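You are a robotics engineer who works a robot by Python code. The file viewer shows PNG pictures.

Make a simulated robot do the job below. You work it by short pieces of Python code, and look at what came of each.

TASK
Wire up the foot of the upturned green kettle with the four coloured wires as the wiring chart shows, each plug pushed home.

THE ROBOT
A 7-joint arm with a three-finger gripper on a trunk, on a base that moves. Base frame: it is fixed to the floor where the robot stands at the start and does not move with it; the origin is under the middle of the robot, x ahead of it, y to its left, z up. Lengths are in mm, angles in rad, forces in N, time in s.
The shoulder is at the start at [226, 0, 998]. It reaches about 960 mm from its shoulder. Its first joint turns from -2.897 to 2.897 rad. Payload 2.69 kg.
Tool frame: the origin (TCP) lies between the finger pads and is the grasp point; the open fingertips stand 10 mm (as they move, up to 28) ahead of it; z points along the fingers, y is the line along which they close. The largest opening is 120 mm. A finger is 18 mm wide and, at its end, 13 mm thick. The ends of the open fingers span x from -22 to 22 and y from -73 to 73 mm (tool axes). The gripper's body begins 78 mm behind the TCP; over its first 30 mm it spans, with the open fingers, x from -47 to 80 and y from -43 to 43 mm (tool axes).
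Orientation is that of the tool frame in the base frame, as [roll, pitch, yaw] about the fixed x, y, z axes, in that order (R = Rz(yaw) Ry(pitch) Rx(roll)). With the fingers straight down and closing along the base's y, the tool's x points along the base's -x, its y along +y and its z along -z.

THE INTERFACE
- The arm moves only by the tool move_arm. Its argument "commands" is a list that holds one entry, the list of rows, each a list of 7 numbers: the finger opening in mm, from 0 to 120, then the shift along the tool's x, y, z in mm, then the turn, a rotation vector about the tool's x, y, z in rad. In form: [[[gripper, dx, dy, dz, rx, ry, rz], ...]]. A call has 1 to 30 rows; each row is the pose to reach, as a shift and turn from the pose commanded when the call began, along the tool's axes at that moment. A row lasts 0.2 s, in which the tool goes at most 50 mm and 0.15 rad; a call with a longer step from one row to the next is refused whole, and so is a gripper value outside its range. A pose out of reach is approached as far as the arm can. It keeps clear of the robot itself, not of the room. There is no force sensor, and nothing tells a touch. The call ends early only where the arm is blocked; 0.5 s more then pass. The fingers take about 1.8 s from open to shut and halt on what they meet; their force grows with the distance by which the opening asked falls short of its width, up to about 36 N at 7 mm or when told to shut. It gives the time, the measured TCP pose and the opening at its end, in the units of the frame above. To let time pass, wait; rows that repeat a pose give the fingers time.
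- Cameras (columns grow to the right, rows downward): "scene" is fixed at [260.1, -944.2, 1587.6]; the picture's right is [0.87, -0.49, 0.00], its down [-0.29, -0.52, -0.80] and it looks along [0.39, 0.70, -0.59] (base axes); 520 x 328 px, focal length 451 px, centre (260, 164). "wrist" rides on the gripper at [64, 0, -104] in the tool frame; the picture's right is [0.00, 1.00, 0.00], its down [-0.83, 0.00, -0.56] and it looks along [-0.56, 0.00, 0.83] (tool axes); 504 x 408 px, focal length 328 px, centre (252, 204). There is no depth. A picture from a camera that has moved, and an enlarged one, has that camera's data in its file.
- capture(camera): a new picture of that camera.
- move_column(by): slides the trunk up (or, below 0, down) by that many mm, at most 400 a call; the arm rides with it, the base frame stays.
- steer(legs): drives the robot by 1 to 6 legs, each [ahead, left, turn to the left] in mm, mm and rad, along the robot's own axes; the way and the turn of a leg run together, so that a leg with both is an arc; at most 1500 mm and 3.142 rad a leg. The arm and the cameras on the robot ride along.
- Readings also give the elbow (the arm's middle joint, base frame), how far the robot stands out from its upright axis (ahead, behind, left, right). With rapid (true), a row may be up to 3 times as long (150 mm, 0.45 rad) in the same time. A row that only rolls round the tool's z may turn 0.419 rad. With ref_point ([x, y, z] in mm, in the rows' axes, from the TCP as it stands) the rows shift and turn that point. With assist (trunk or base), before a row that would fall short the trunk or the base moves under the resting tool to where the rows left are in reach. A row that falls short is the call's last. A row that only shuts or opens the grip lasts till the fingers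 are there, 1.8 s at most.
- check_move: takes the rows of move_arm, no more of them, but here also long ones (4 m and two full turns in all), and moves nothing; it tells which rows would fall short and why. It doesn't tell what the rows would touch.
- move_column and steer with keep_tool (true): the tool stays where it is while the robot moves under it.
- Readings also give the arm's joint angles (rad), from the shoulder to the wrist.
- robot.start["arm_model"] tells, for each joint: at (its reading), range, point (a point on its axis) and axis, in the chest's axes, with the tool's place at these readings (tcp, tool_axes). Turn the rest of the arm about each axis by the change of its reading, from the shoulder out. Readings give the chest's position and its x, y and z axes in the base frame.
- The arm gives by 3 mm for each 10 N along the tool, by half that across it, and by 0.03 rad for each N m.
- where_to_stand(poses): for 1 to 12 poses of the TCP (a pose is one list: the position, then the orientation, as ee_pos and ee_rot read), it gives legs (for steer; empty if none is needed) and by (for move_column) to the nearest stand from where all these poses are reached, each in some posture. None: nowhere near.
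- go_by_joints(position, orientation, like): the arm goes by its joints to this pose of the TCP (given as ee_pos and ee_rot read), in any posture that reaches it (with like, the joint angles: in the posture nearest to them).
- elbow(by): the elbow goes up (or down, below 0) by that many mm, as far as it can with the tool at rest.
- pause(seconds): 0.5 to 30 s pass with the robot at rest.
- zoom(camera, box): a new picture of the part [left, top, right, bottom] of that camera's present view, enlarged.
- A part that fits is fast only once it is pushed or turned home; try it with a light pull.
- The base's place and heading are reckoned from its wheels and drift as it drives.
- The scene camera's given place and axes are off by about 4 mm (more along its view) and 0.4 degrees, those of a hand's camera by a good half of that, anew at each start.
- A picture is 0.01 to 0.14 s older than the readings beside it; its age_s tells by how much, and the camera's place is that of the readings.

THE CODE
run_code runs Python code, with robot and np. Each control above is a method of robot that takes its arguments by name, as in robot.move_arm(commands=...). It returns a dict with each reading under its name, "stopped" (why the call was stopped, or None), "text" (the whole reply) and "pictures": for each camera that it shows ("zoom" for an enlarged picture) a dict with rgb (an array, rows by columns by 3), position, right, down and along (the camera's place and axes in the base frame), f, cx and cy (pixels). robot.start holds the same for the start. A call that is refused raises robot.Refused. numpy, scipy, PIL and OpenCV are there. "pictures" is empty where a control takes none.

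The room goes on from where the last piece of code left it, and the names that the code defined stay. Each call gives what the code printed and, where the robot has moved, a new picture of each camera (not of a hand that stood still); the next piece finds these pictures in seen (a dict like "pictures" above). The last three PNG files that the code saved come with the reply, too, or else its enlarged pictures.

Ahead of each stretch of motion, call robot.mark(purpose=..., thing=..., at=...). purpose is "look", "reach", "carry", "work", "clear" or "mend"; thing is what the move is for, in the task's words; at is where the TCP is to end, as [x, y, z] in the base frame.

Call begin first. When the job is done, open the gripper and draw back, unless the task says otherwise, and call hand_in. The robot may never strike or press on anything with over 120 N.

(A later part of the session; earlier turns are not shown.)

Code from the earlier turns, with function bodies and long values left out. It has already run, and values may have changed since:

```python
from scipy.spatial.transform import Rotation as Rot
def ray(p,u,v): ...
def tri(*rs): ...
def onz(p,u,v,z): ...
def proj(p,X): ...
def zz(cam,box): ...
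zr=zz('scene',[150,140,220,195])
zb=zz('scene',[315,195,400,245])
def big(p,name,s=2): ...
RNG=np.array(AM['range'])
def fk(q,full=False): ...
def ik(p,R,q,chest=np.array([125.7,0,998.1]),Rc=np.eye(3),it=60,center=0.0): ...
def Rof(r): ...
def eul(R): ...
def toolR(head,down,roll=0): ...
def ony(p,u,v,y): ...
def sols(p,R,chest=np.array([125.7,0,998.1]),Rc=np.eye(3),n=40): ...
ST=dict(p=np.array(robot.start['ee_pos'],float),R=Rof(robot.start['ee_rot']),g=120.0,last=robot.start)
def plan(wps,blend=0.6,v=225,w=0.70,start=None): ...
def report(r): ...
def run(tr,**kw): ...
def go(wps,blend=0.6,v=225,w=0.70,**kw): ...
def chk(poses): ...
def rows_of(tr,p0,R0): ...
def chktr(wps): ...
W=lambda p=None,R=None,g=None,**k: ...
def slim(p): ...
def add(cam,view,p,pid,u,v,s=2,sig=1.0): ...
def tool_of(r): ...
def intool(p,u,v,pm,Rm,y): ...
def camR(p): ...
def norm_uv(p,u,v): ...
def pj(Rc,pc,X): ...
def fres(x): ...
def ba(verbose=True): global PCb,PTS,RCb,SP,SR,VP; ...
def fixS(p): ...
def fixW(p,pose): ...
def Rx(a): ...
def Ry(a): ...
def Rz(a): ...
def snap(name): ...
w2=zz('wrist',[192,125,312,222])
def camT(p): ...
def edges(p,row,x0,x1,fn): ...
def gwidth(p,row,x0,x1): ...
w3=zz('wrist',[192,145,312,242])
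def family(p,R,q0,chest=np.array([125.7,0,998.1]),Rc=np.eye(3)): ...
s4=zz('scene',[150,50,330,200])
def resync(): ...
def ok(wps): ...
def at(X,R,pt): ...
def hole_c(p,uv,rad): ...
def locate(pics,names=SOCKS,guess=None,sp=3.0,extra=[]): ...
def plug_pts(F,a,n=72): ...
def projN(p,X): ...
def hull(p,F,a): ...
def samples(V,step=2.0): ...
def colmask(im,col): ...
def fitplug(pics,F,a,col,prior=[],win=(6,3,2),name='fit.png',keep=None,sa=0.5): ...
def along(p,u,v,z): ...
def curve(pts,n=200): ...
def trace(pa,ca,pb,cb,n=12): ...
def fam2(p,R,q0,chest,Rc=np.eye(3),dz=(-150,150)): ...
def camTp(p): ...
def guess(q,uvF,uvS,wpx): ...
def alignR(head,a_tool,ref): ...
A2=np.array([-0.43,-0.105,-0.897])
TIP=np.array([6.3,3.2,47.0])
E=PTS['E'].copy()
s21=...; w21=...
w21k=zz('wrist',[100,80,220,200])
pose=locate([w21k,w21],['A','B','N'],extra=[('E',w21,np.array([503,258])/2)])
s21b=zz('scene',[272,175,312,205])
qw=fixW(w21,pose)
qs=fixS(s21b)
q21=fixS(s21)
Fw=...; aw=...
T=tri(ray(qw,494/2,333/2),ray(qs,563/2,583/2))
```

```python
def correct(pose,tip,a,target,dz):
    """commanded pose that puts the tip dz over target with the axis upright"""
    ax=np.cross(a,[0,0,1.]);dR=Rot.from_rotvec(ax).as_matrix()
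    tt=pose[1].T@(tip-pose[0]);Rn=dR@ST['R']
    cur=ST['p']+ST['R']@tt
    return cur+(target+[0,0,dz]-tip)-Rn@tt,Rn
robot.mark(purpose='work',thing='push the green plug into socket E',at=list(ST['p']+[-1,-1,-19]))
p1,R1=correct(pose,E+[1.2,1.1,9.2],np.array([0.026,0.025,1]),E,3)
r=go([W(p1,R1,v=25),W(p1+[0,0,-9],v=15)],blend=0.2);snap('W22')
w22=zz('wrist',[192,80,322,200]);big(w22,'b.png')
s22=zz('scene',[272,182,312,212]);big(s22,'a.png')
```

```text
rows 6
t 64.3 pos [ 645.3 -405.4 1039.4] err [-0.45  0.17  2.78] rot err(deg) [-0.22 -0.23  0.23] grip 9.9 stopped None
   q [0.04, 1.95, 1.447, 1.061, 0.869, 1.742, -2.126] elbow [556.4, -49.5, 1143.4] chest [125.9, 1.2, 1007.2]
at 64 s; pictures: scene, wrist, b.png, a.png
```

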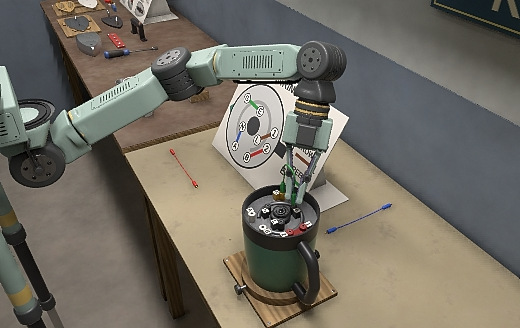

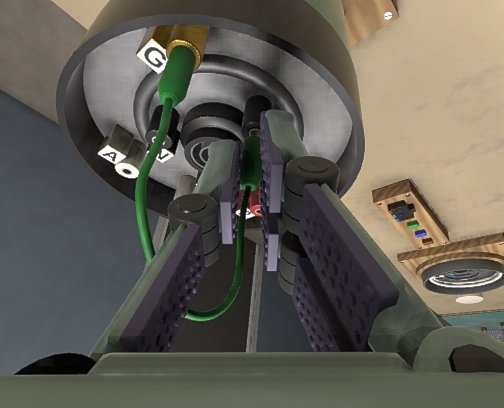

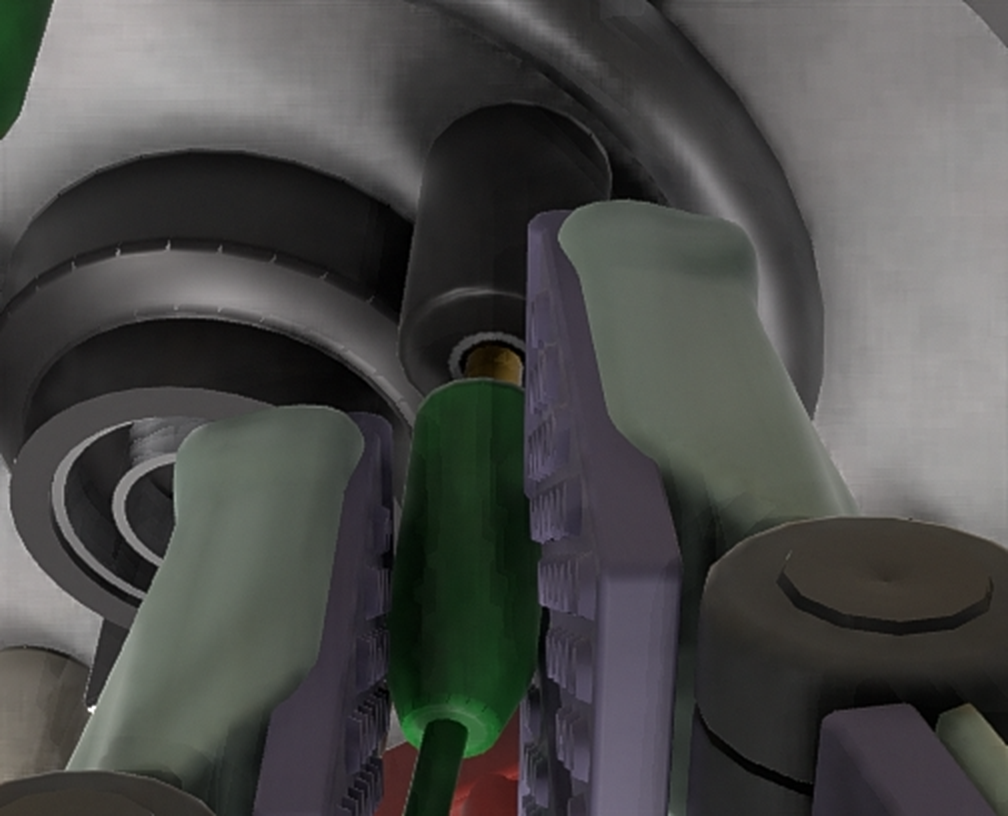

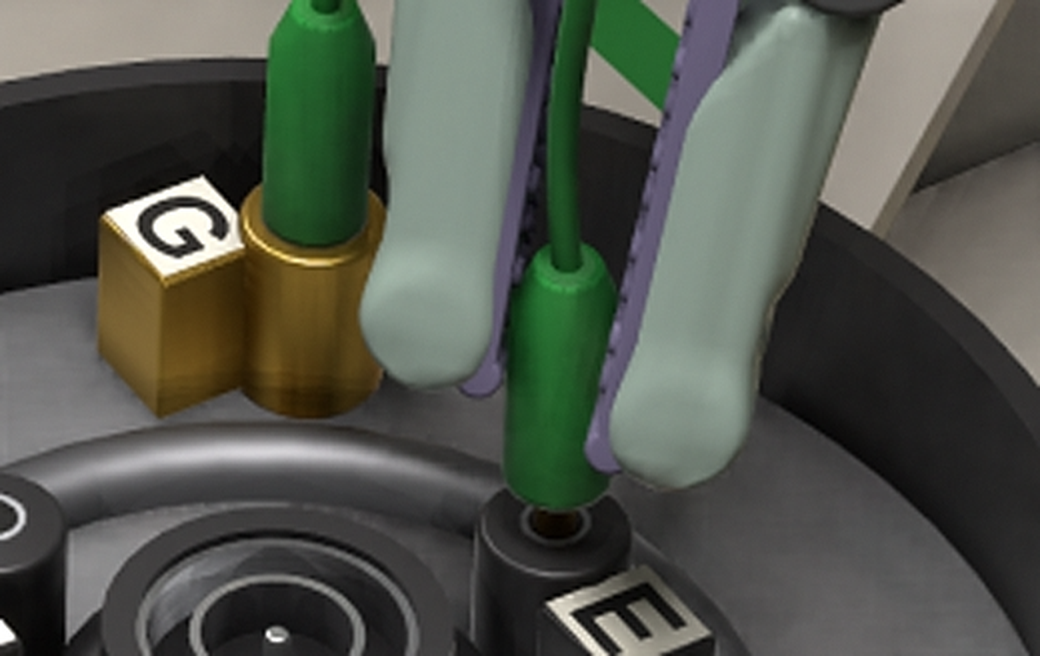

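```python
r=go([W(ST['p']+[0,0,-9],v=12)],blend=0.2);snap('W23')
w23=zz('wrist',[192,80,322,200]);big(w23,'b.png')
s23=zz('scene',[272,182,312,212]);big(s23,'a.png')
def seat(s,k,col,keep=None,name='fit.png'):
    F,a=fitplug([fixS(s)],PTS[k]+[0,0,0],[0,0,1],col,win=(8,4,2),prior=[lambda F,a:(F[:2]-PTS[k][:2])/0.1],sa=0.02,keep=keep,name=name);print(k,'face height',round(F[2]-PTS[k][2],2));return F
seat(s23,'E','green',keep=lambda j,x:x[0]<580 or x[1]<330);seat(s23,'G','green',name='c.png',keep=lambda j,x:x[0]<350)
```

```text
rows 5
t 65.4 pos [ 645.8 -404.6 1034.6] err [0.05 0.97 6.98] rot err(deg) [-0.42  0.06  0.19] grip 9.9 stopped None
   q [0.033, 1.941, 1.449, 1.077, 0.873, 1.728, -2.126] elbow [556.5, -46.4, 1139.7] chest [125.7, 1.4, 1007.2]
!! t: 65.4
ee_pos: [645.8, -404.6, 1034.6]
ee_rot: [-3.034, 0.415, 0.888]
gripper_width: 9.9
joint angles: [0.033, 1.941, 1.449, 1.077, 0.873, 1.728, -2.126]
elbow: [556.5, -46.4, 1139.7]
joints allow a turn about the tool's z of: [5.236, -1.047]
trunk travel left (down, up): [-584.0, 29.0]
robot x, y, heading: [2.3, -0.5, 0.001]
stands out: [780.0, 306.0, 306.0, 440.0]
chest position: [125.7, 1.4, 1007.2]
chest axes: [[1.0, 0.0016, 0.0006], [-0.0016, 1.0, -0.0005], [-0.0006, 0.0005, 1.0]]
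face [ 637.4  -413.23  998.53] axis [-0.029, -0.008, 1.0] tip [ 637.68 -413.15  988.93] n [99] med 0.75 sd [0.09 0.11 0.14] [0.13 0.19]
E face height -0.63
face [ 640.9  -366.57  998.71] axis [0.002, -0.016, 1.0] tip [ 640.88 -366.41  989.11] n [80] med 0.43 sd [0.09 0.11 0.13] [0.19 0.48]
G face height -0.49
at 65 s; pictures: scene, wrist, a.png, fit.png, c.png
```

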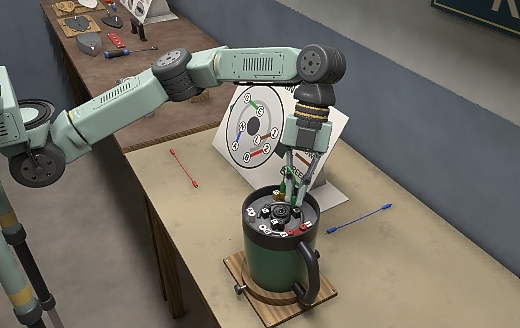

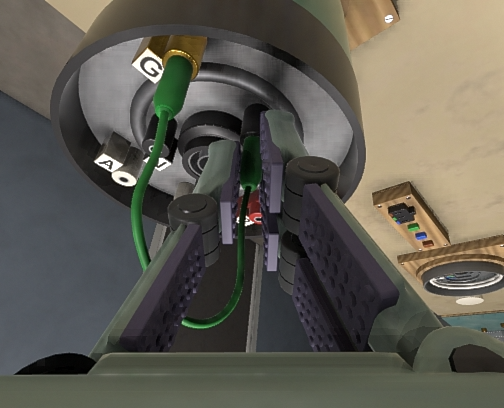

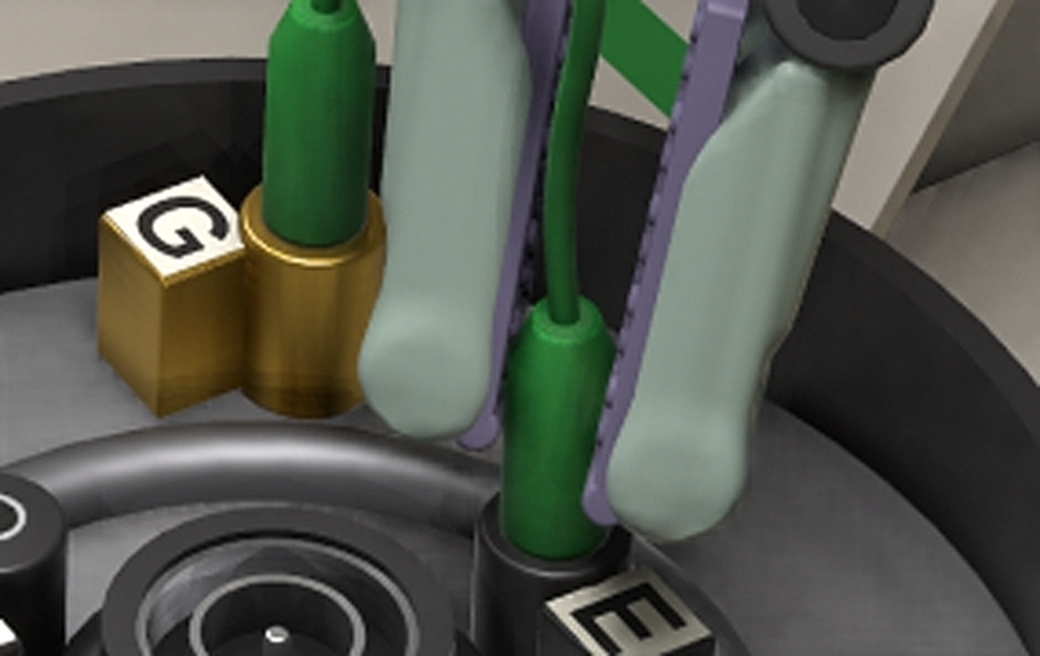

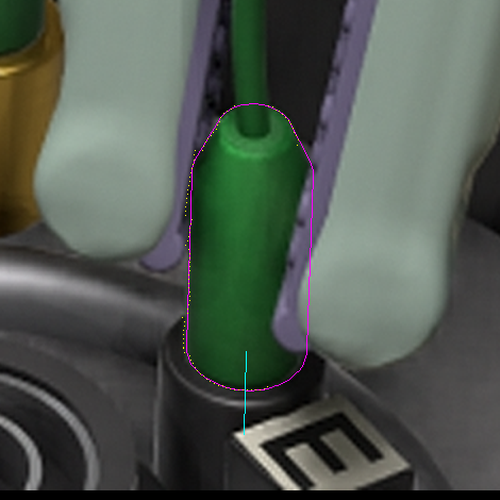

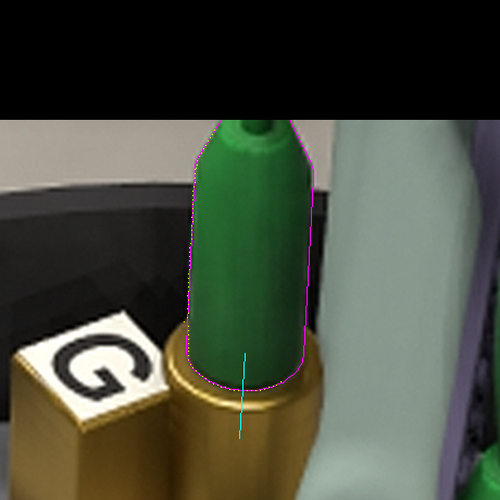

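```python
robot.mark(purpose='work',thing='light pull on the green plug in E',at=list(ST['p']+[0,0,7.7]))
r=go([W(ST['p']+[0,0,7.7],v=20)],blend=0.2);snap('W24')
s24=zz('scene',[272,182,312,212])
seat(s24,'E','green',keep=lambda j,x:x[0]<580 or x[1]<330)
a=zz('scene',[310,120,520,328]);big(a,'a.png')
b=zz('scene',[40,0,260,160]);big(b,'b.png')
```

```text
rows 3
t 66.1 pos [ 645.9 -404.8 1034.6] err [ 0.15  0.77 -0.72] rot err(deg) [-0.18  0.27  0.05] grip 9.9 stopped None
   q [0.037, 1.943, 1.45, 1.07, 0.871, 1.737, -2.126] elbow [558.6, -44.2, 1142.2] chest [126.2, 1.0, 1006.8]
face [ 637.38 -413.23  998.5 ] axis [-0.026, -0.016, 1.0] tip [ 637.63 -413.07  988.91] n [97] med 0.86 sd [0.09 0.11 0.13] [0.15 0.2 ]
E face height -0.65
at 66 s; pictures: scene, wrist, fit.png, a.png, b.png
```

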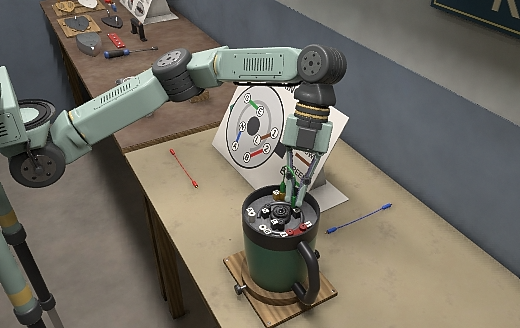

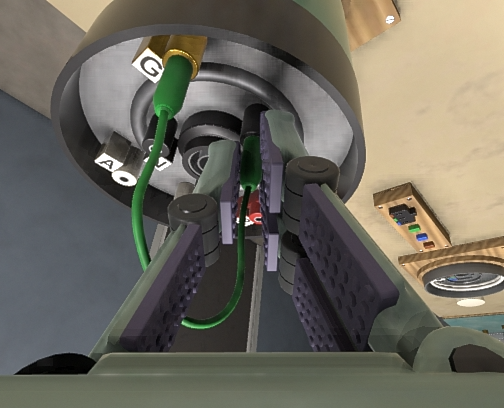

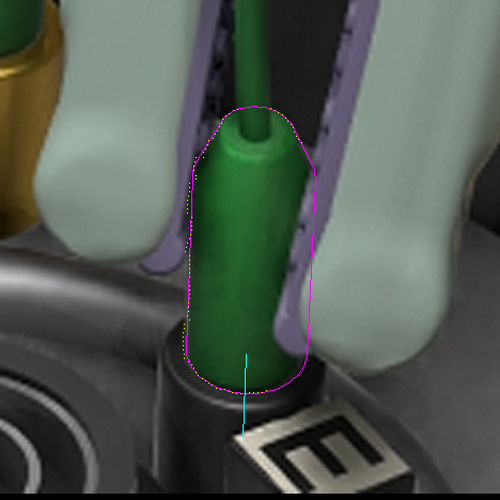

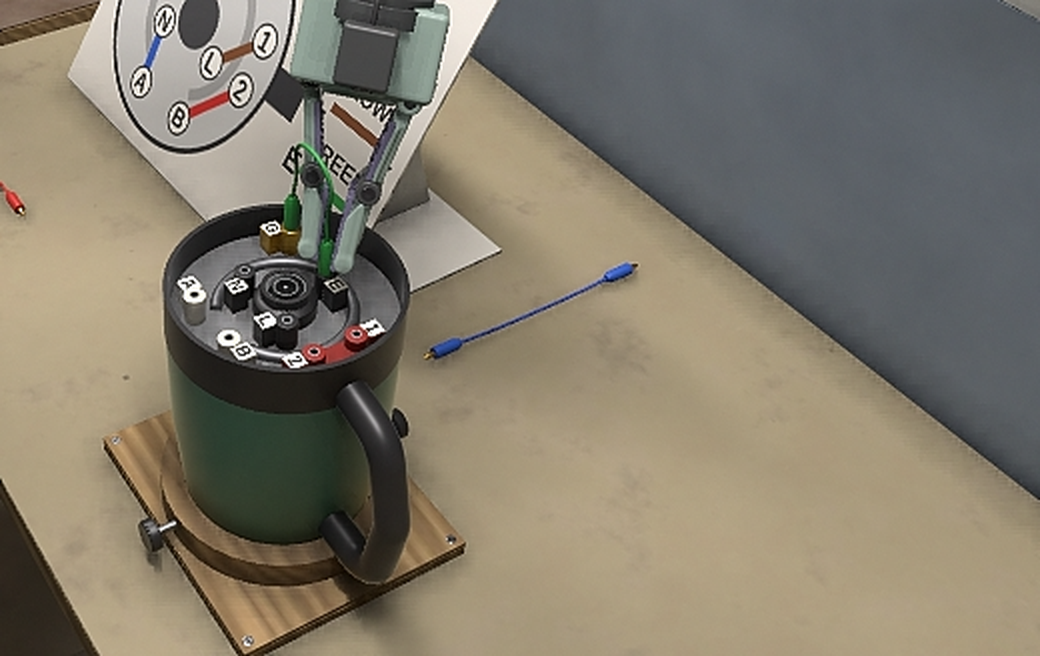

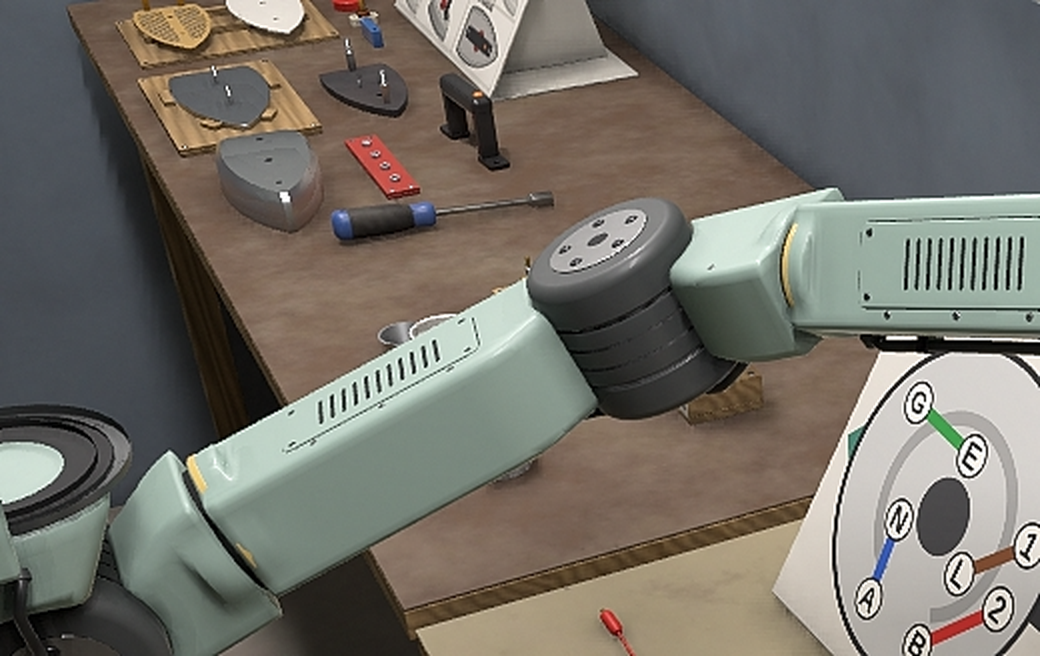

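```python
p0,R0=ST['p'].copy(),ST['R'].copy()
Rl=toolR(0,58)
wp=[W(p0+[24,10,6],g=22,v=60),W(p0+[55,22,60],g=30,v=150),W([735,-290,1180],toolR(25,88),45),W([815,-40,1180],Rl,60)]
if ok(wp):
    robot.mark(purpose='clear',thing='green plug in E',at=list(p0+[55,22,60]))
    r=run([(p0+[0,0,-1.2],R0,19)])
    robot.mark(purpose='look',thing='brown wire, hidden behind the chart',at=[815,-40,1180])
    r=go(wp,v=200,w=0.6,blend=0.4);snap('W25')
    s25=zz('scene',[245,155,325,235]);big(s25,'a.png')
```

```text
17 would fall short: row 8, 9, 10, 11, 12, 13 (row 8: joint 2, 6 at its end (1 is at the shoulder); short by 24.0 mm and 0.122 rad; another posture of the arm reaches the last pose; with assist the robot looks for a place from which the rows are in reach)
at 66 s; pictures: scene, wrist
```

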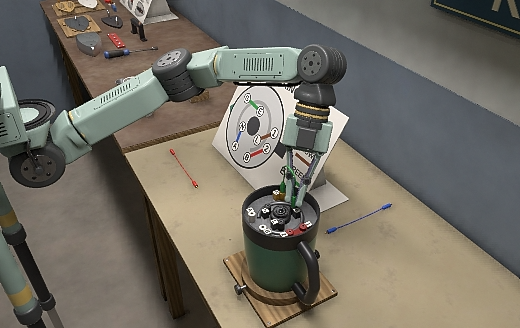

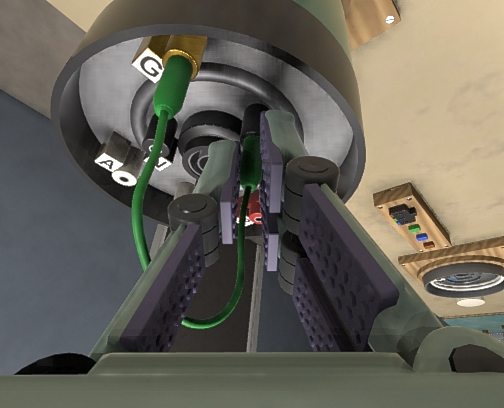

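```python
Rl=toolR(0,52)
wp=[W(p0+[24,10,6],g=22,v=60),W(p0+[55,25,35],toolR(45,108),30,v=150),W([725,-290,1095],toolR(10,72),45),W([810,-40,1175],Rl,60)]
if ok(wp):
    robot.mark(purpose='clear',thing='green plug in E',at=list(p0+[55,25,35]))
    r=run([(p0+[0,0,-1.2],R0,19)])
    robot.mark(purpose='look',thing='brown wire, hidden behind the chart',at=[810,-40,1175])
    r=go(wp,v=200,w=0.6,blend=0.4);snap('W25')
    s25=zz('scene',[245,155,325,235]);big(s25,'a.png')
```

```text
18 every row is in reach
t 66.9 pos [ 645.8 -404.9 1034.9] err [0.05 0.67 0.78] rot err(deg) [-0.11  0.08  0.15] grip 18.4 stopped None
   q [0.038, 1.943, 1.452, 1.068, 0.871, 1.737, -2.126] elbow [558.6, -44.2, 1142.2] chest [126.1, 1.1, 1007.1]
rows 20
t 71.7 pos [ 809.9  -37.5 1176. ] err [-0.1  2.5  1. ] rot err(deg) [-0.03  0.01  0.15] grip 59.4 stopped None
   q [-0.796, 2.019, 1.045, 1.546, 1.62, 1.637, -0.843] elbow [466.4, 207.5, 1179.9] chest [124.9, 0.7, 1008.4]
at 72 s; pictures: scene, wrist, a.png
```

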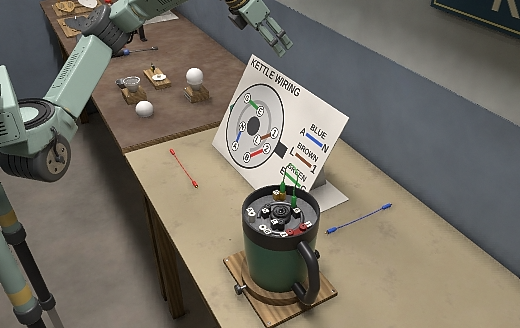

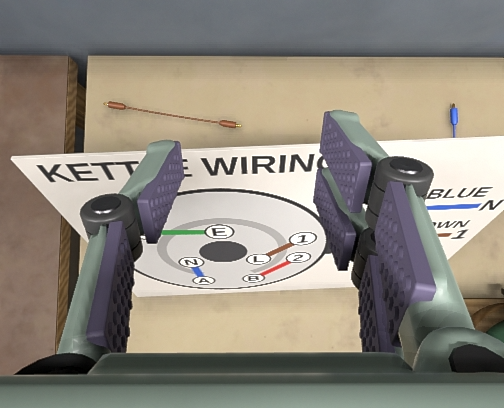

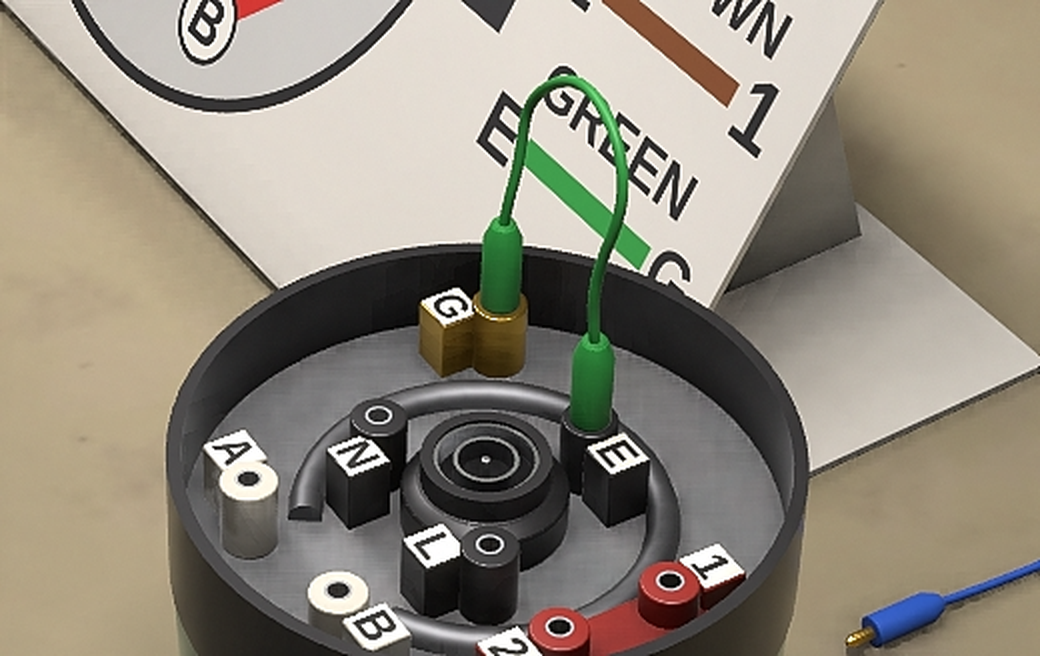

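```python
W25=seen['wrist'];pose=tool_of(ST['last'])
w25a=zz('wrist',[80,75,164,143]);big(w25a,'a.png')
w25b=zz('wrist',[180,90,264,158]);big(w25b,'b.png')
q=fixW(W25,pose)
for n,uv in dict(tipL=(104,103.5),neckL=(126,107),neckR=(220,123),tipR=(243,125.5),blue=(453.5,104),back=(250,57),corner=(88,56)).items(): print(n,onz(q,*uv,805 if n not in('back','corner') else 800))
print('chart TL',tri(ray(q,11,156),ray(fixS(s4),574/2,18/2)))
print('chart TR',onz(fixS(s4),998/2,297/2,1075))
for n,uv in dict(tip=(59,246),face=(76,237),sh=(122,220),neck=(133,214),tip2=(472,66)).items(): print(n,onz(fixS(zb),*uv,805))
for n,uv in dict(tip=(336,292),tip2=(171,52)).items(): print(n,onz(fixS(zr),*uv,805))
```

```text
tipL [986.77 187.71 805.  ]
neckL [981.42 153.75 805.  ]
neckR [956.97   8.97 805.  ]
tipR [953.22 -26.35 805.  ]
blue [ 988.74 -351.93  805.  ]
back [1065.01  -36.7   800.  ]
corner [1065.13  217.85  800.  ]
chart TL (array([ 847.89,  136.19, 1062.07]), [0.01, 0.01])
chart TR [ 851.78 -300.78 1075.  ]
tip [ 773.07 -356.45  805.  ]
face [ 781.82 -355.75  805.  ]
sh [ 803.33 -357.15  805.  ]
neck [ 809.18 -356.61  805.  ]
tip2 [ 988.09 -356.74  805.  ]
tip [573.28 -52.41 805.  ]
tip2 [575.5  164.78 805.  ]
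at 72 s; pictures: a.png, b.png
```

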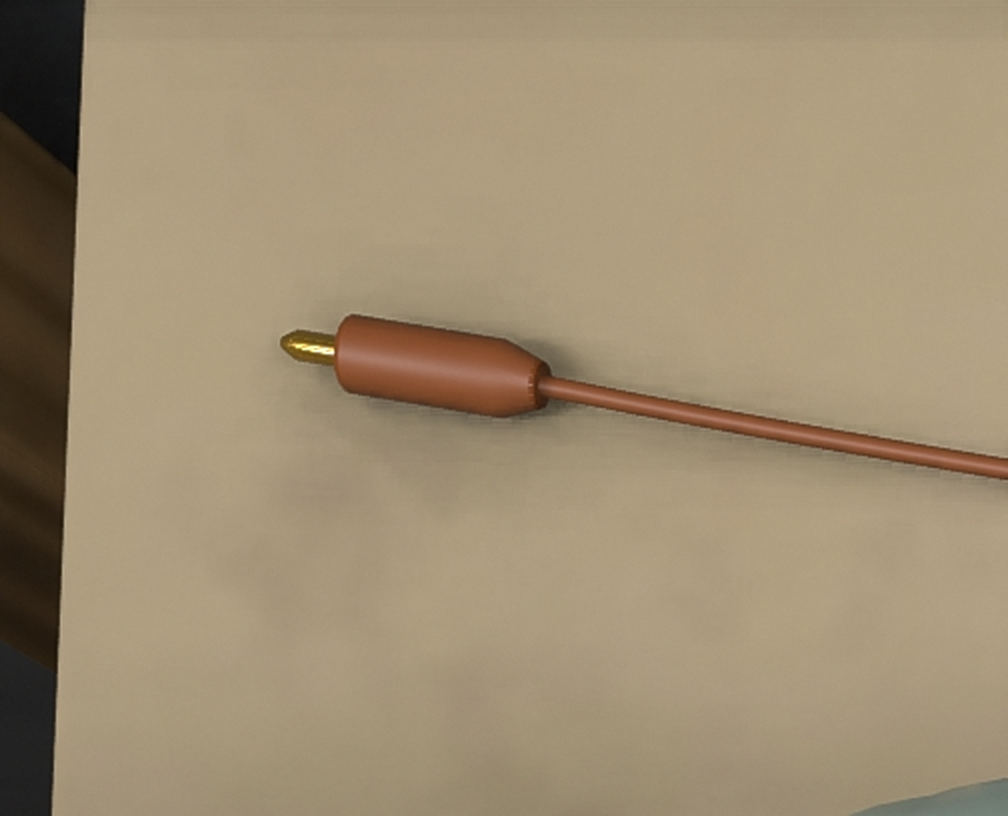

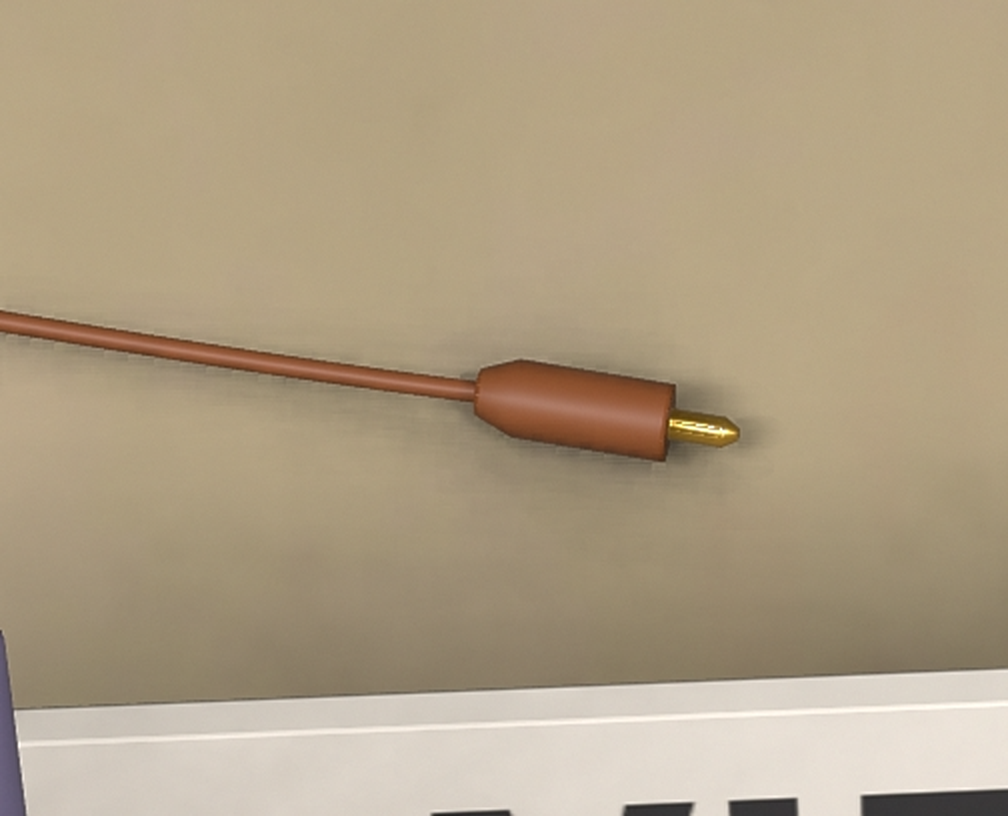

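```python
q=fixW(w25a,pose)
tipb=onz(q,280/2,343/2,805);shb=onz(q,505/2,377/2,805);print(tipb,shb,np.linalg.norm(tipb-shb),np.degrees(np.arctan2(*(tipb-shb)[1::-1])))
def segd(a,b,x):
    t=np.clip((x-a)@(b-a)/((b-a)@(b-a)),0,1);return np.linalg.norm(a+t*(b-a)-x)
edge=[np.array([848+0.024*(136-y),y,1062.]) for y in range(136,-300,-20)]+[np.array([848-0.58*d,136-0.035*d,1062.-d]) for d in range(0,260,20)]
def fam3(p,R,q0,chest):
    qs=[]
    for d in np.linspace(-0.7,0.7,8):
        qi=np.array(q0,float);qi[2]+=d;qi[1]+=d*0.5
        q,e=ik(p,R,np.clip(qi,RNG[:,0],RNG[:,1]),chest,it=60)
        if e<1e-3:
            pts=fk(q,True)[2]+chest
            print('   elbow',pts[3],q,'chart',round(min(segd(pts[3],pts[5],x) for x in edge)))
for by in(200,280):
    print(by);fam3([981.5,156,828],toolR(-99,90),[-0.5,1.7,1.5,0.9,1.5,1.6,1.2],np.array([235,by,1008.]))
for n,uv in dict(htop=(352,388),hout=(390,440),hbot=(380,575),hroot=(335,525)).items():
    o,d=ray(fixS(a if False else robot.zoom(camera='scene',box=[310,120,520,328])['pictures']['zoom']),uv[0]/2,uv[1]/2);print(n,o+d*(608.3-o[0])/d[0])
```

```text
[986.63 188.73 805.  ] [982.31 159.79 805.  ] 29.25787924695214 81.50136357137589
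200
   elbow [673.11 325.32 979.03] [-0.45  1.46  1.21  1.1   1.84  1.83  1.13] chart 85
   elbow [672.05 330.8  995.69] [-0.46  1.51  1.31  1.1   1.75  1.78  1.12] chart 85
   elbow [ 670.81  334.42 1013.07] [-0.48  1.57  1.4   1.1   1.65  1.72  1.11] chart 85
   elbow [ 669.41  336.07 1030.65] [-0.48  1.63  1.5   1.1   1.55  1.66  1.11] chart 84
   elbow [ 667.88  335.76 1048.25] [-0.49  1.68  1.59  1.1   1.46  1.6   1.11] chart 84
   elbow [ 666.21  333.46 1065.9 ] [-0.48  1.74  1.69  1.1   1.36  1.54  1.12] chart 83
   elbow [ 664.39  329.   1083.65] [-0.47  1.8   1.79  1.1   1.26  1.48  1.14] chart 82
   elbow [ 662.45  322.41 1101.02] [-0.45  1.86  1.9   1.1   1.16  1.43  1.16] chart 80
280
   elbow [688.49 353.63 986.05] [-0.3   1.48  1.23  1.04  1.83  1.81  1.04] chart 93
   elbow [ 688.09  358.4  1001.45] [-0.31  1.53  1.32  1.04  1.73  1.76  1.03] chart 94
   elbow [ 687.34  361.48 1016.9 ] [-0.32  1.58  1.42  1.04  1.64  1.71  1.02] chart 93
   elbow [ 686.3   362.86 1032.17] [-0.33  1.63  1.51  1.04  1.55  1.66  1.02] chart 93
   elbow [ 684.98  362.66 1047.32] [-0.33  1.68  1.6   1.04  1.46  1.6   1.02] chart 93
   elbow [ 683.3   360.87 1062.85] [-0.33  1.74  1.69  1.04  1.37  1.55  1.03] chart 92
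   elbow [ 681.25  357.27 1078.74] [-0.32  1.79  1.79  1.04  1.27  1.5   1.04] chart 91
   elbow [ 678.86  351.82 1094.4 ] [-0.3   1.84  1.89  1.04  1.17  1.45  1.06] chart 90
htop [ 608.3  -487.    978.71]
hout [ 608.3  -525.99  972.67]
hbot [ 608.3  -530.15  854.39]
hroot [ 608.3  -480.71  847.23]
at 72 s; pictures: 179_zoom.png, 180_zoom.png, 181_zoom.png
```

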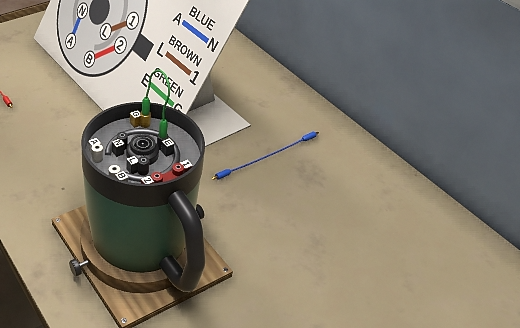

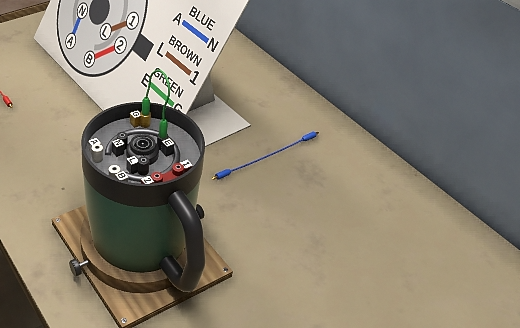

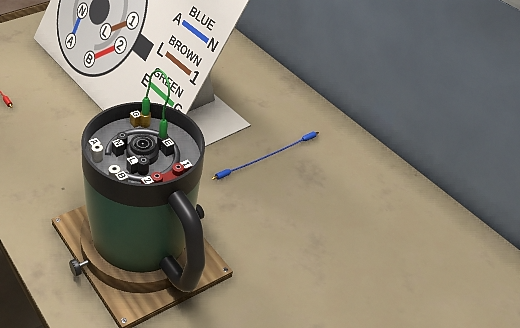

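```python
Rg=toolR(-98.5,90)
pg=at(shb,Rg,[-3.3,0,23.5])
robot.mark(purpose='reach',thing='brown wire',at=list(pg))
r=robot.steer(legs=[[105,220,0]]);ST['last']=r;resync();report(r);print(r['robot x, y, heading'])
wp=[W([965,195,1060],toolR(-50,75),40),W(pg+[0,12,100],Rg,28),W(pg+[0,0,35],v=120)]
okk=ok(wp)
```

```text
t 74.1 pos [ 913.6  178.9 1175.5] err [0. 0. 0.] rot err(deg) [0. 0. 0.] grip 59.4 stopped None
   q [-0.798, 2.018, 1.045, 1.548, 1.62, 1.637, -0.843] elbow [574.4, 426.3, 1177.6] chest [231.3, 221.3, 1008.2]
[102.6, 221.6, -0.001]
18 every row is in reach
at 74 s; pictures: scene, wrist
```

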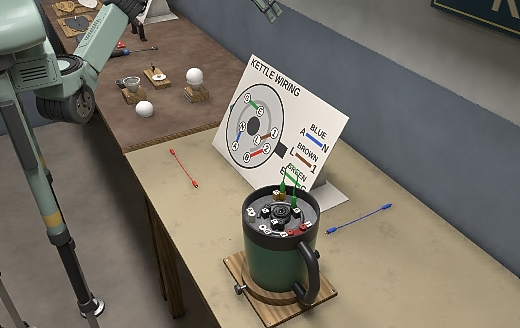

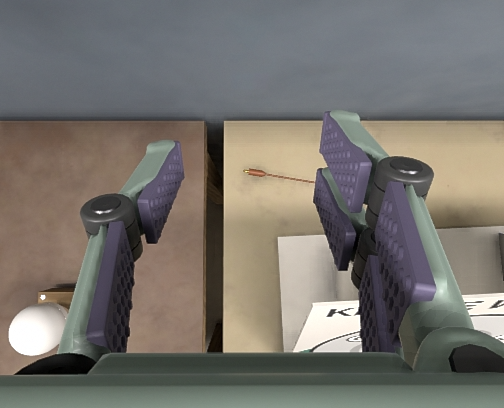

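```python
pose=tool_of(ST['last']);w26=zz('wrist',[225,145,309,213]);q=fixW(w26,pose)
def fitflat(q,F,a,col,z=805.0,**k):
    return fitplug([q],F,a,col,prior=[lambda F,a:(F[2]-z)/0.01,lambda F,a:a[2]/0.001],**k)
ab=(shb-tipb)/np.linalg.norm(shb-tipb)
t0=onz(fixW(seen['wrist'],pose),243.5,172,805)
Fb,ab=fitflat(q,t0+9*ab,ab,'brown',win=(10,5,2))
hb=np.degrees(np.arctan2(ab[1],ab[0]));print(hb)
Rg=toolR(hb,90);pg=at(Fb+20*ab,Rg,[-3.3,0,23.5])
wp=[W([965,195,1060],toolR(-50,75),40),W(pg+[0,12,100],Rg,28),W(pg+[0,0,20],g=24,v=120)]
if ok(wp):
    r=go(wp,v=200,w=0.65,blend=0.4);snap('W27')
    w27=zz('wrist',[197,125,307,214]);big(w27,'a.png')
```

```text
face [985.42 179.96 805.  ] axis [-0.161, -0.987, -0.0] tip [986.96 189.43 805.  ] n [130] med 0.98 sd [0.07 0.03 0.01] [0.32 0.1 ]
-99.25298017801194
19 every row is in reach
rows 20
t 78.6 pos [983.7 158.1 847.5] err [ 2.03  1.14 -0.99] rot err(deg) [-0.1   0.11 -0.1 ] grip 24.5 stopped None
   q [-0.426, 1.627, 1.436, 1.04, 1.59, 1.716, 1.112] elbow [674.4, 338.8, 1031.4] chest [230.7, 222.1, 1008.4]
at 79 s; pictures: scene, wrist, fit.png, a.png
```

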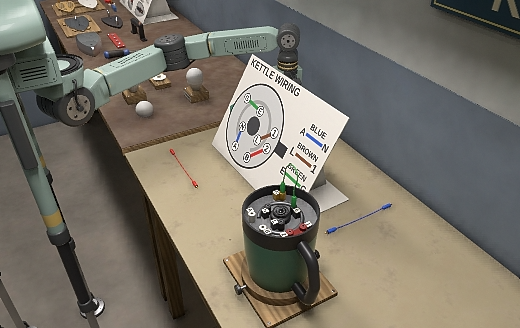

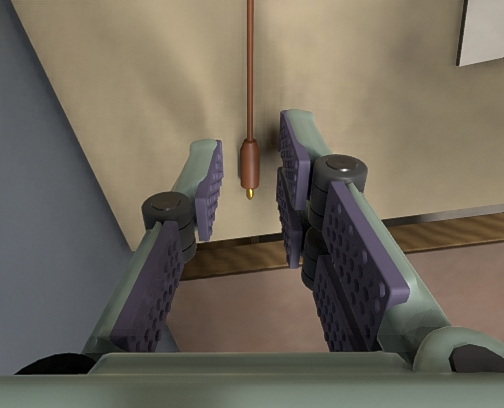

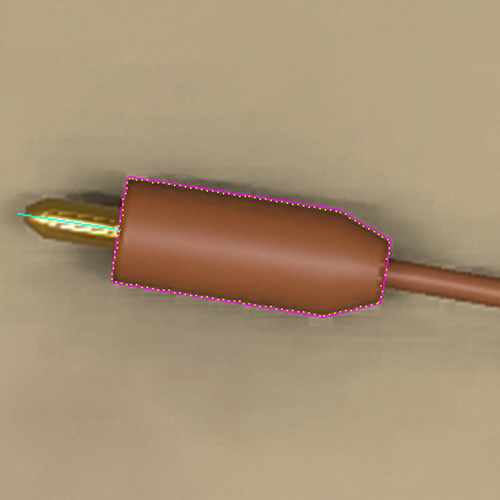

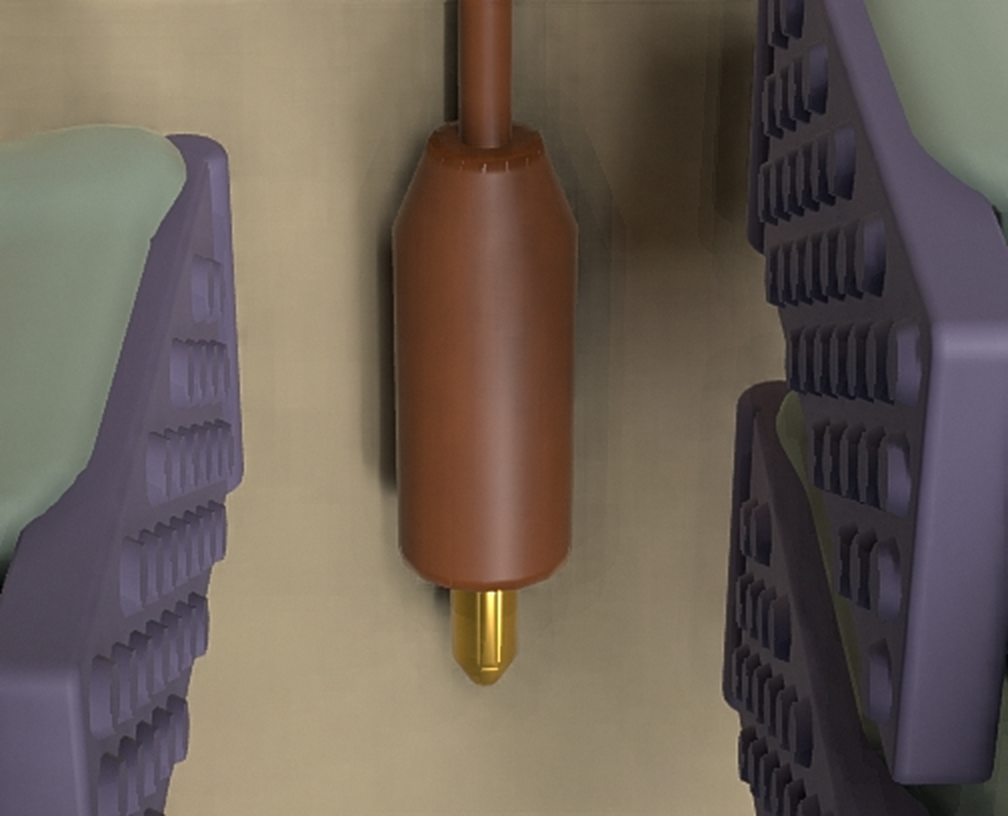

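```python
pl=[lambda F,a:a[2]/0.002]
F0,_=fitplug([camT(w2)],[-21,0.3,36],[1,0,0],'green',prior=pl,win=(8,4,2))
F1,a1=fitplug([camT(w27)],[-22,0,43],[1,0,0],'brown',prior=pl,win=(8,4,2))
F3,a3=fitplug([camT(w3)],[-23,0,24],[1,0,0],'green',prior=pl+[lambda F,a:(F[2]-24)/0.01],win=(8,4,2),name='b.png')
for z in(42,43,44):
    F,a=fitplug([camT(w27)],[-22,0,z],[1,0,0],'brown',prior=pl+[lambda F,a:(F[2]-z)/0.001],win=(8,4,2),name='c.png')
```

```text
face [-22.45   0.96  38.46] axis [0.999, -0.003, 0.037] tip [-32.05   0.98  38.11] n [265] med 0.61 sd [0.08 0.02 0.11] [0.27 0.42]
face [-26.04   0.36  47.94] axis [0.993, -0.003, 0.119] tip [-35.57   0.39  46.8 ] n [274] med 0.7 sd [0.07 0.01 0.12] [0.4  0.61]
face [-23.84   0.16  24.  ] axis [1.0, 0.013, 0.001] tip [-33.44   0.03  23.99] n [257] med 3.3 sd [0.02 0.02 0.01] [0.13 0.16]
face [-21.92   0.19  42.  ] axis [1.0, -0.009, -0.001] tip [-31.52   0.28  42.01] n [186] med 0.68 sd [0.02 0.02 0.  ] [0.09 0.12]
face [-22.25   0.37  43.  ] axis [0.998, 0.011, -0.064] tip [-31.83   0.27  43.62] n [247] med 2.13 sd [0.04 0.01 0.  ] [0.19 0.32]
face [-23.14   0.33  44.  ] axis [1.0, 0.01, -0.001] tip [-32.74   0.24  44.01] n [267] med 2.36 sd [0.02 0.01 0.  ] [0.09 0.12]
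at 79 s; pictures: fit.png, b.png, c.png
```

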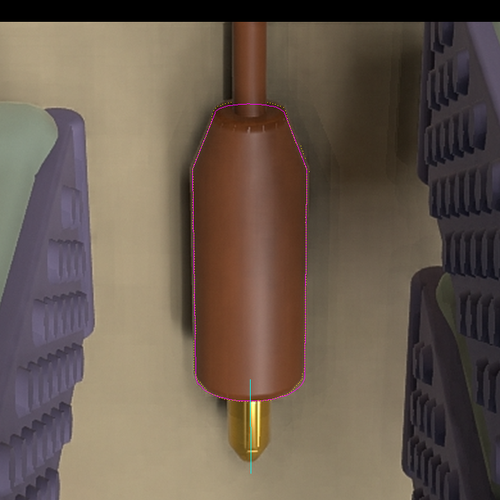

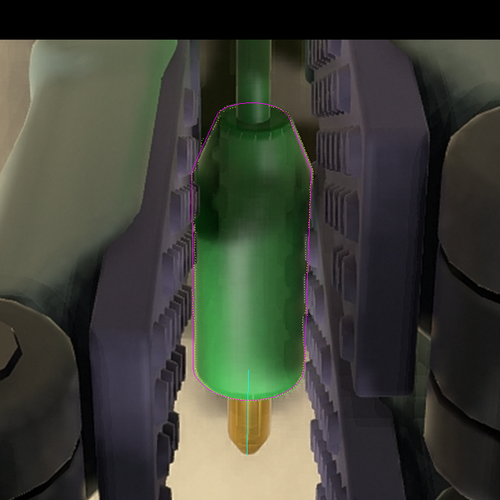

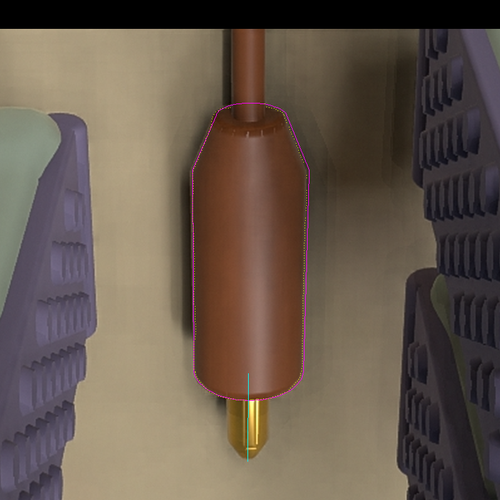

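```python
def flat(p,neck,tip,L=33.9):
    q=camT(p);a=onz(q,neck[0]/2,neck[1]/2,0);b=onz(q,tip[0]/2,tip[1]/2,0);z=PCb[2]+(0-PCb[2])*L/np.linalg.norm(a-b)
    n=onz(q,neck[0]/2,neck[1]/2,z);t=onz(q,tip[0]/2,tip[1]/2,z);print('z',round(z,1),'neck',n,'tip',t);return n,t
flat(w3,(495,130),(484,655));flat(w2,(497,155),(497,662));n,t=flat(w27,(486,146),(484,681))
```

```text
z 23.7 neck [ 1.1   0.75 23.66] tip [-32.8    0.16  23.66]
z 38.1 neck [ 2.79  0.87 38.08] tip [-31.11   0.93  38.08]
z 44.9 neck [ 1.13  0.33 44.94] tip [-32.77   0.21  44.94]
at 79 s; pictures: none, as the robot has not moved
```

```python
p1=ST['p']+ST['R']@np.array([0.1,0.2,20.8])
tr=plan([W(p1,g=18,v=50)],blend=0.3);tr+=[(p1,ST['R'],6.5)]*2
r=run(tr);snap('W28')
w28=zz('wrist',[192,145,312,242]);big(w28,'a.png')
```

```text
t 80.6 pos [982.9 159.3 827.5] err [ 1.44  2.4  -0.19] rot err(deg) [-0.12 -0.01 -0.1 ] grip 9.2 stopped None
   q [-0.431, 1.599, 1.454, 1.052, 1.604, 1.686, 1.11] elbow [674.1, 338.9, 1025.3] chest [230.7, 222.1, 1008.4]
at 81 s; pictures: scene, wrist, a.png
```

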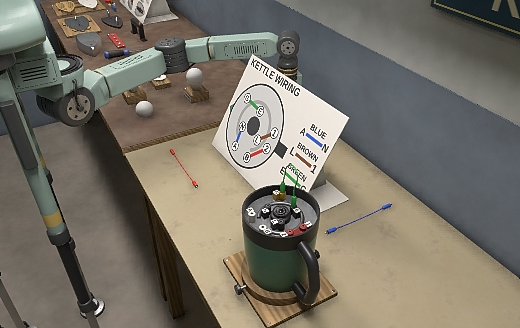

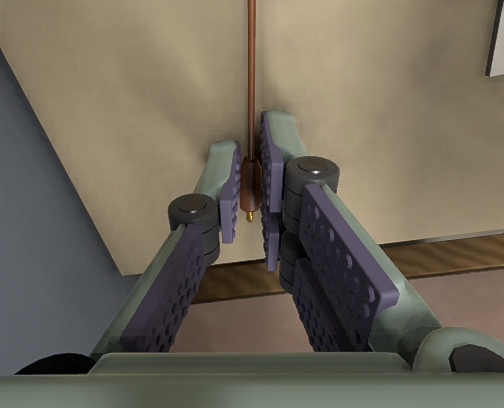

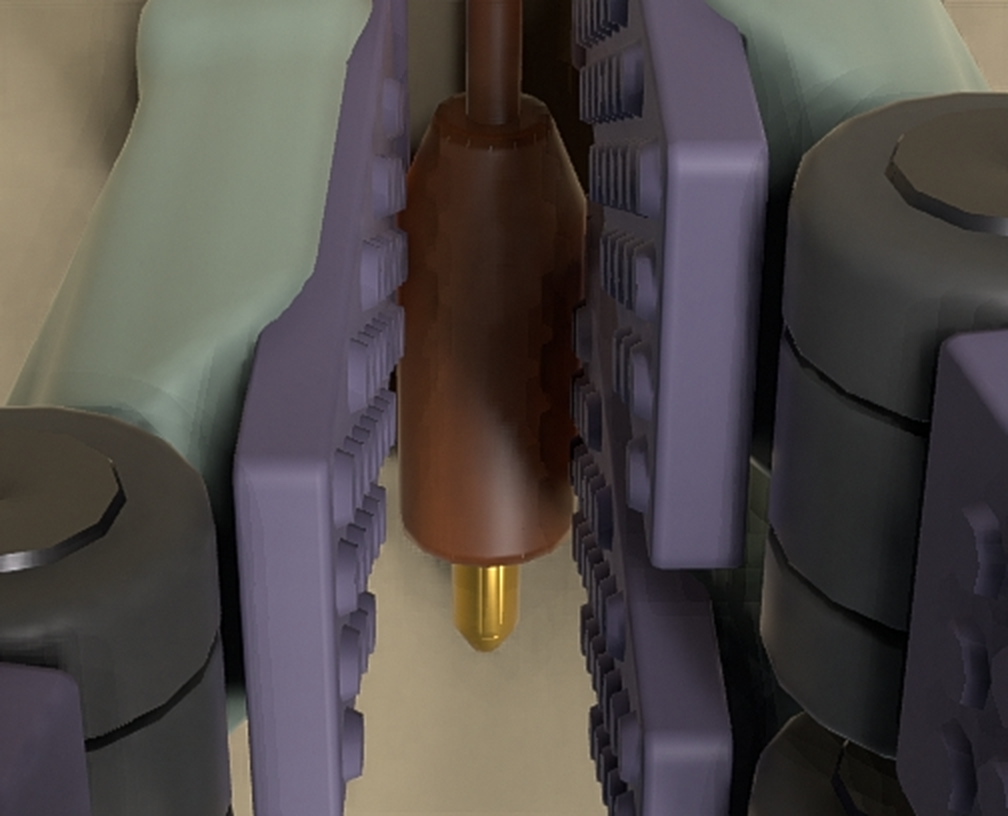

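```python
TIP=np.array([-32.5,0.17,24.0]);GP=np.array([-6.3,0,24.0])
def RB(az,d,phi): return toolR(az,d)@Rx(phi)
g0=ST['p']+ST['R']@GP;print(g0)
K=lambda X,R,**k:W(at(X,R,GP),R,**k)
wp=[K(g0+[0,3,22],RB(-99,90,4),v=100),K([985,205,875],RB(-99,90,30)),K([965,265,945],RB(-95,80,58)),K([870,290,1080],RB(-72,45,58)),K([775,262,1185],RB(-52,25,58))]
for w_ in wp: print('wrist',w_['p']-235*w_['R'][:,2],'cam',w_['p']+w_['R']@[80,0,-104],'box',w_['p']+w_['R']@[-80,0,-130])
robot.mark(purpose='carry',thing='brown wire to socket 1',at=[600,-472,1030])
if ok(wp):
    r=go(wp,v=200,w=0.6,blend=0.5);snap('W29')
    s29=zz('scene',[150,0,330,110]);big(s29,'a.png')
```

```text
[982.47 163.11 803.69]
wrist [ 963.64  162.72 1084.06] cam [960.15  82.27 953.38] box [983.39 240.59 979.32]
wrist [ 856.11  219.04 1099.3 ] cam [908.29 129.77 985.85] box [ 920.48  289.84 1008.37]
wrist [ 747.73  301.7  1081.26] cam [ 850.48  201.53 1026.79] box [ 842.46  362.8  1012.57]
wrist [ 632.49  310.19 1181.5 ] cam [ 770.8   244.03 1188.99] box [ 711.86  354.09 1085.59]
wrist [ 526.97  222.7  1248.71] cam [ 674.07  214.87 1291.88] box [ 607.37  264.42 1152.69]
19 every row is in reach
rows 23
t 85.7 pos [ 754.4  257.4 1194.8] err [ 0.9   0.95 -1.28] rot err(deg) [-0.04 -0.1   0.15] grip 9.8 stopped None
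   q [-1.203, 1.705, 0.674, 2.449, 2.128, 1.724, -0.815] elbow [475.9, 540.9, 1083.3] chest [231.1, 221.4, 1006.4]
at 87 s; pictures: scene, wrist, a.png
```

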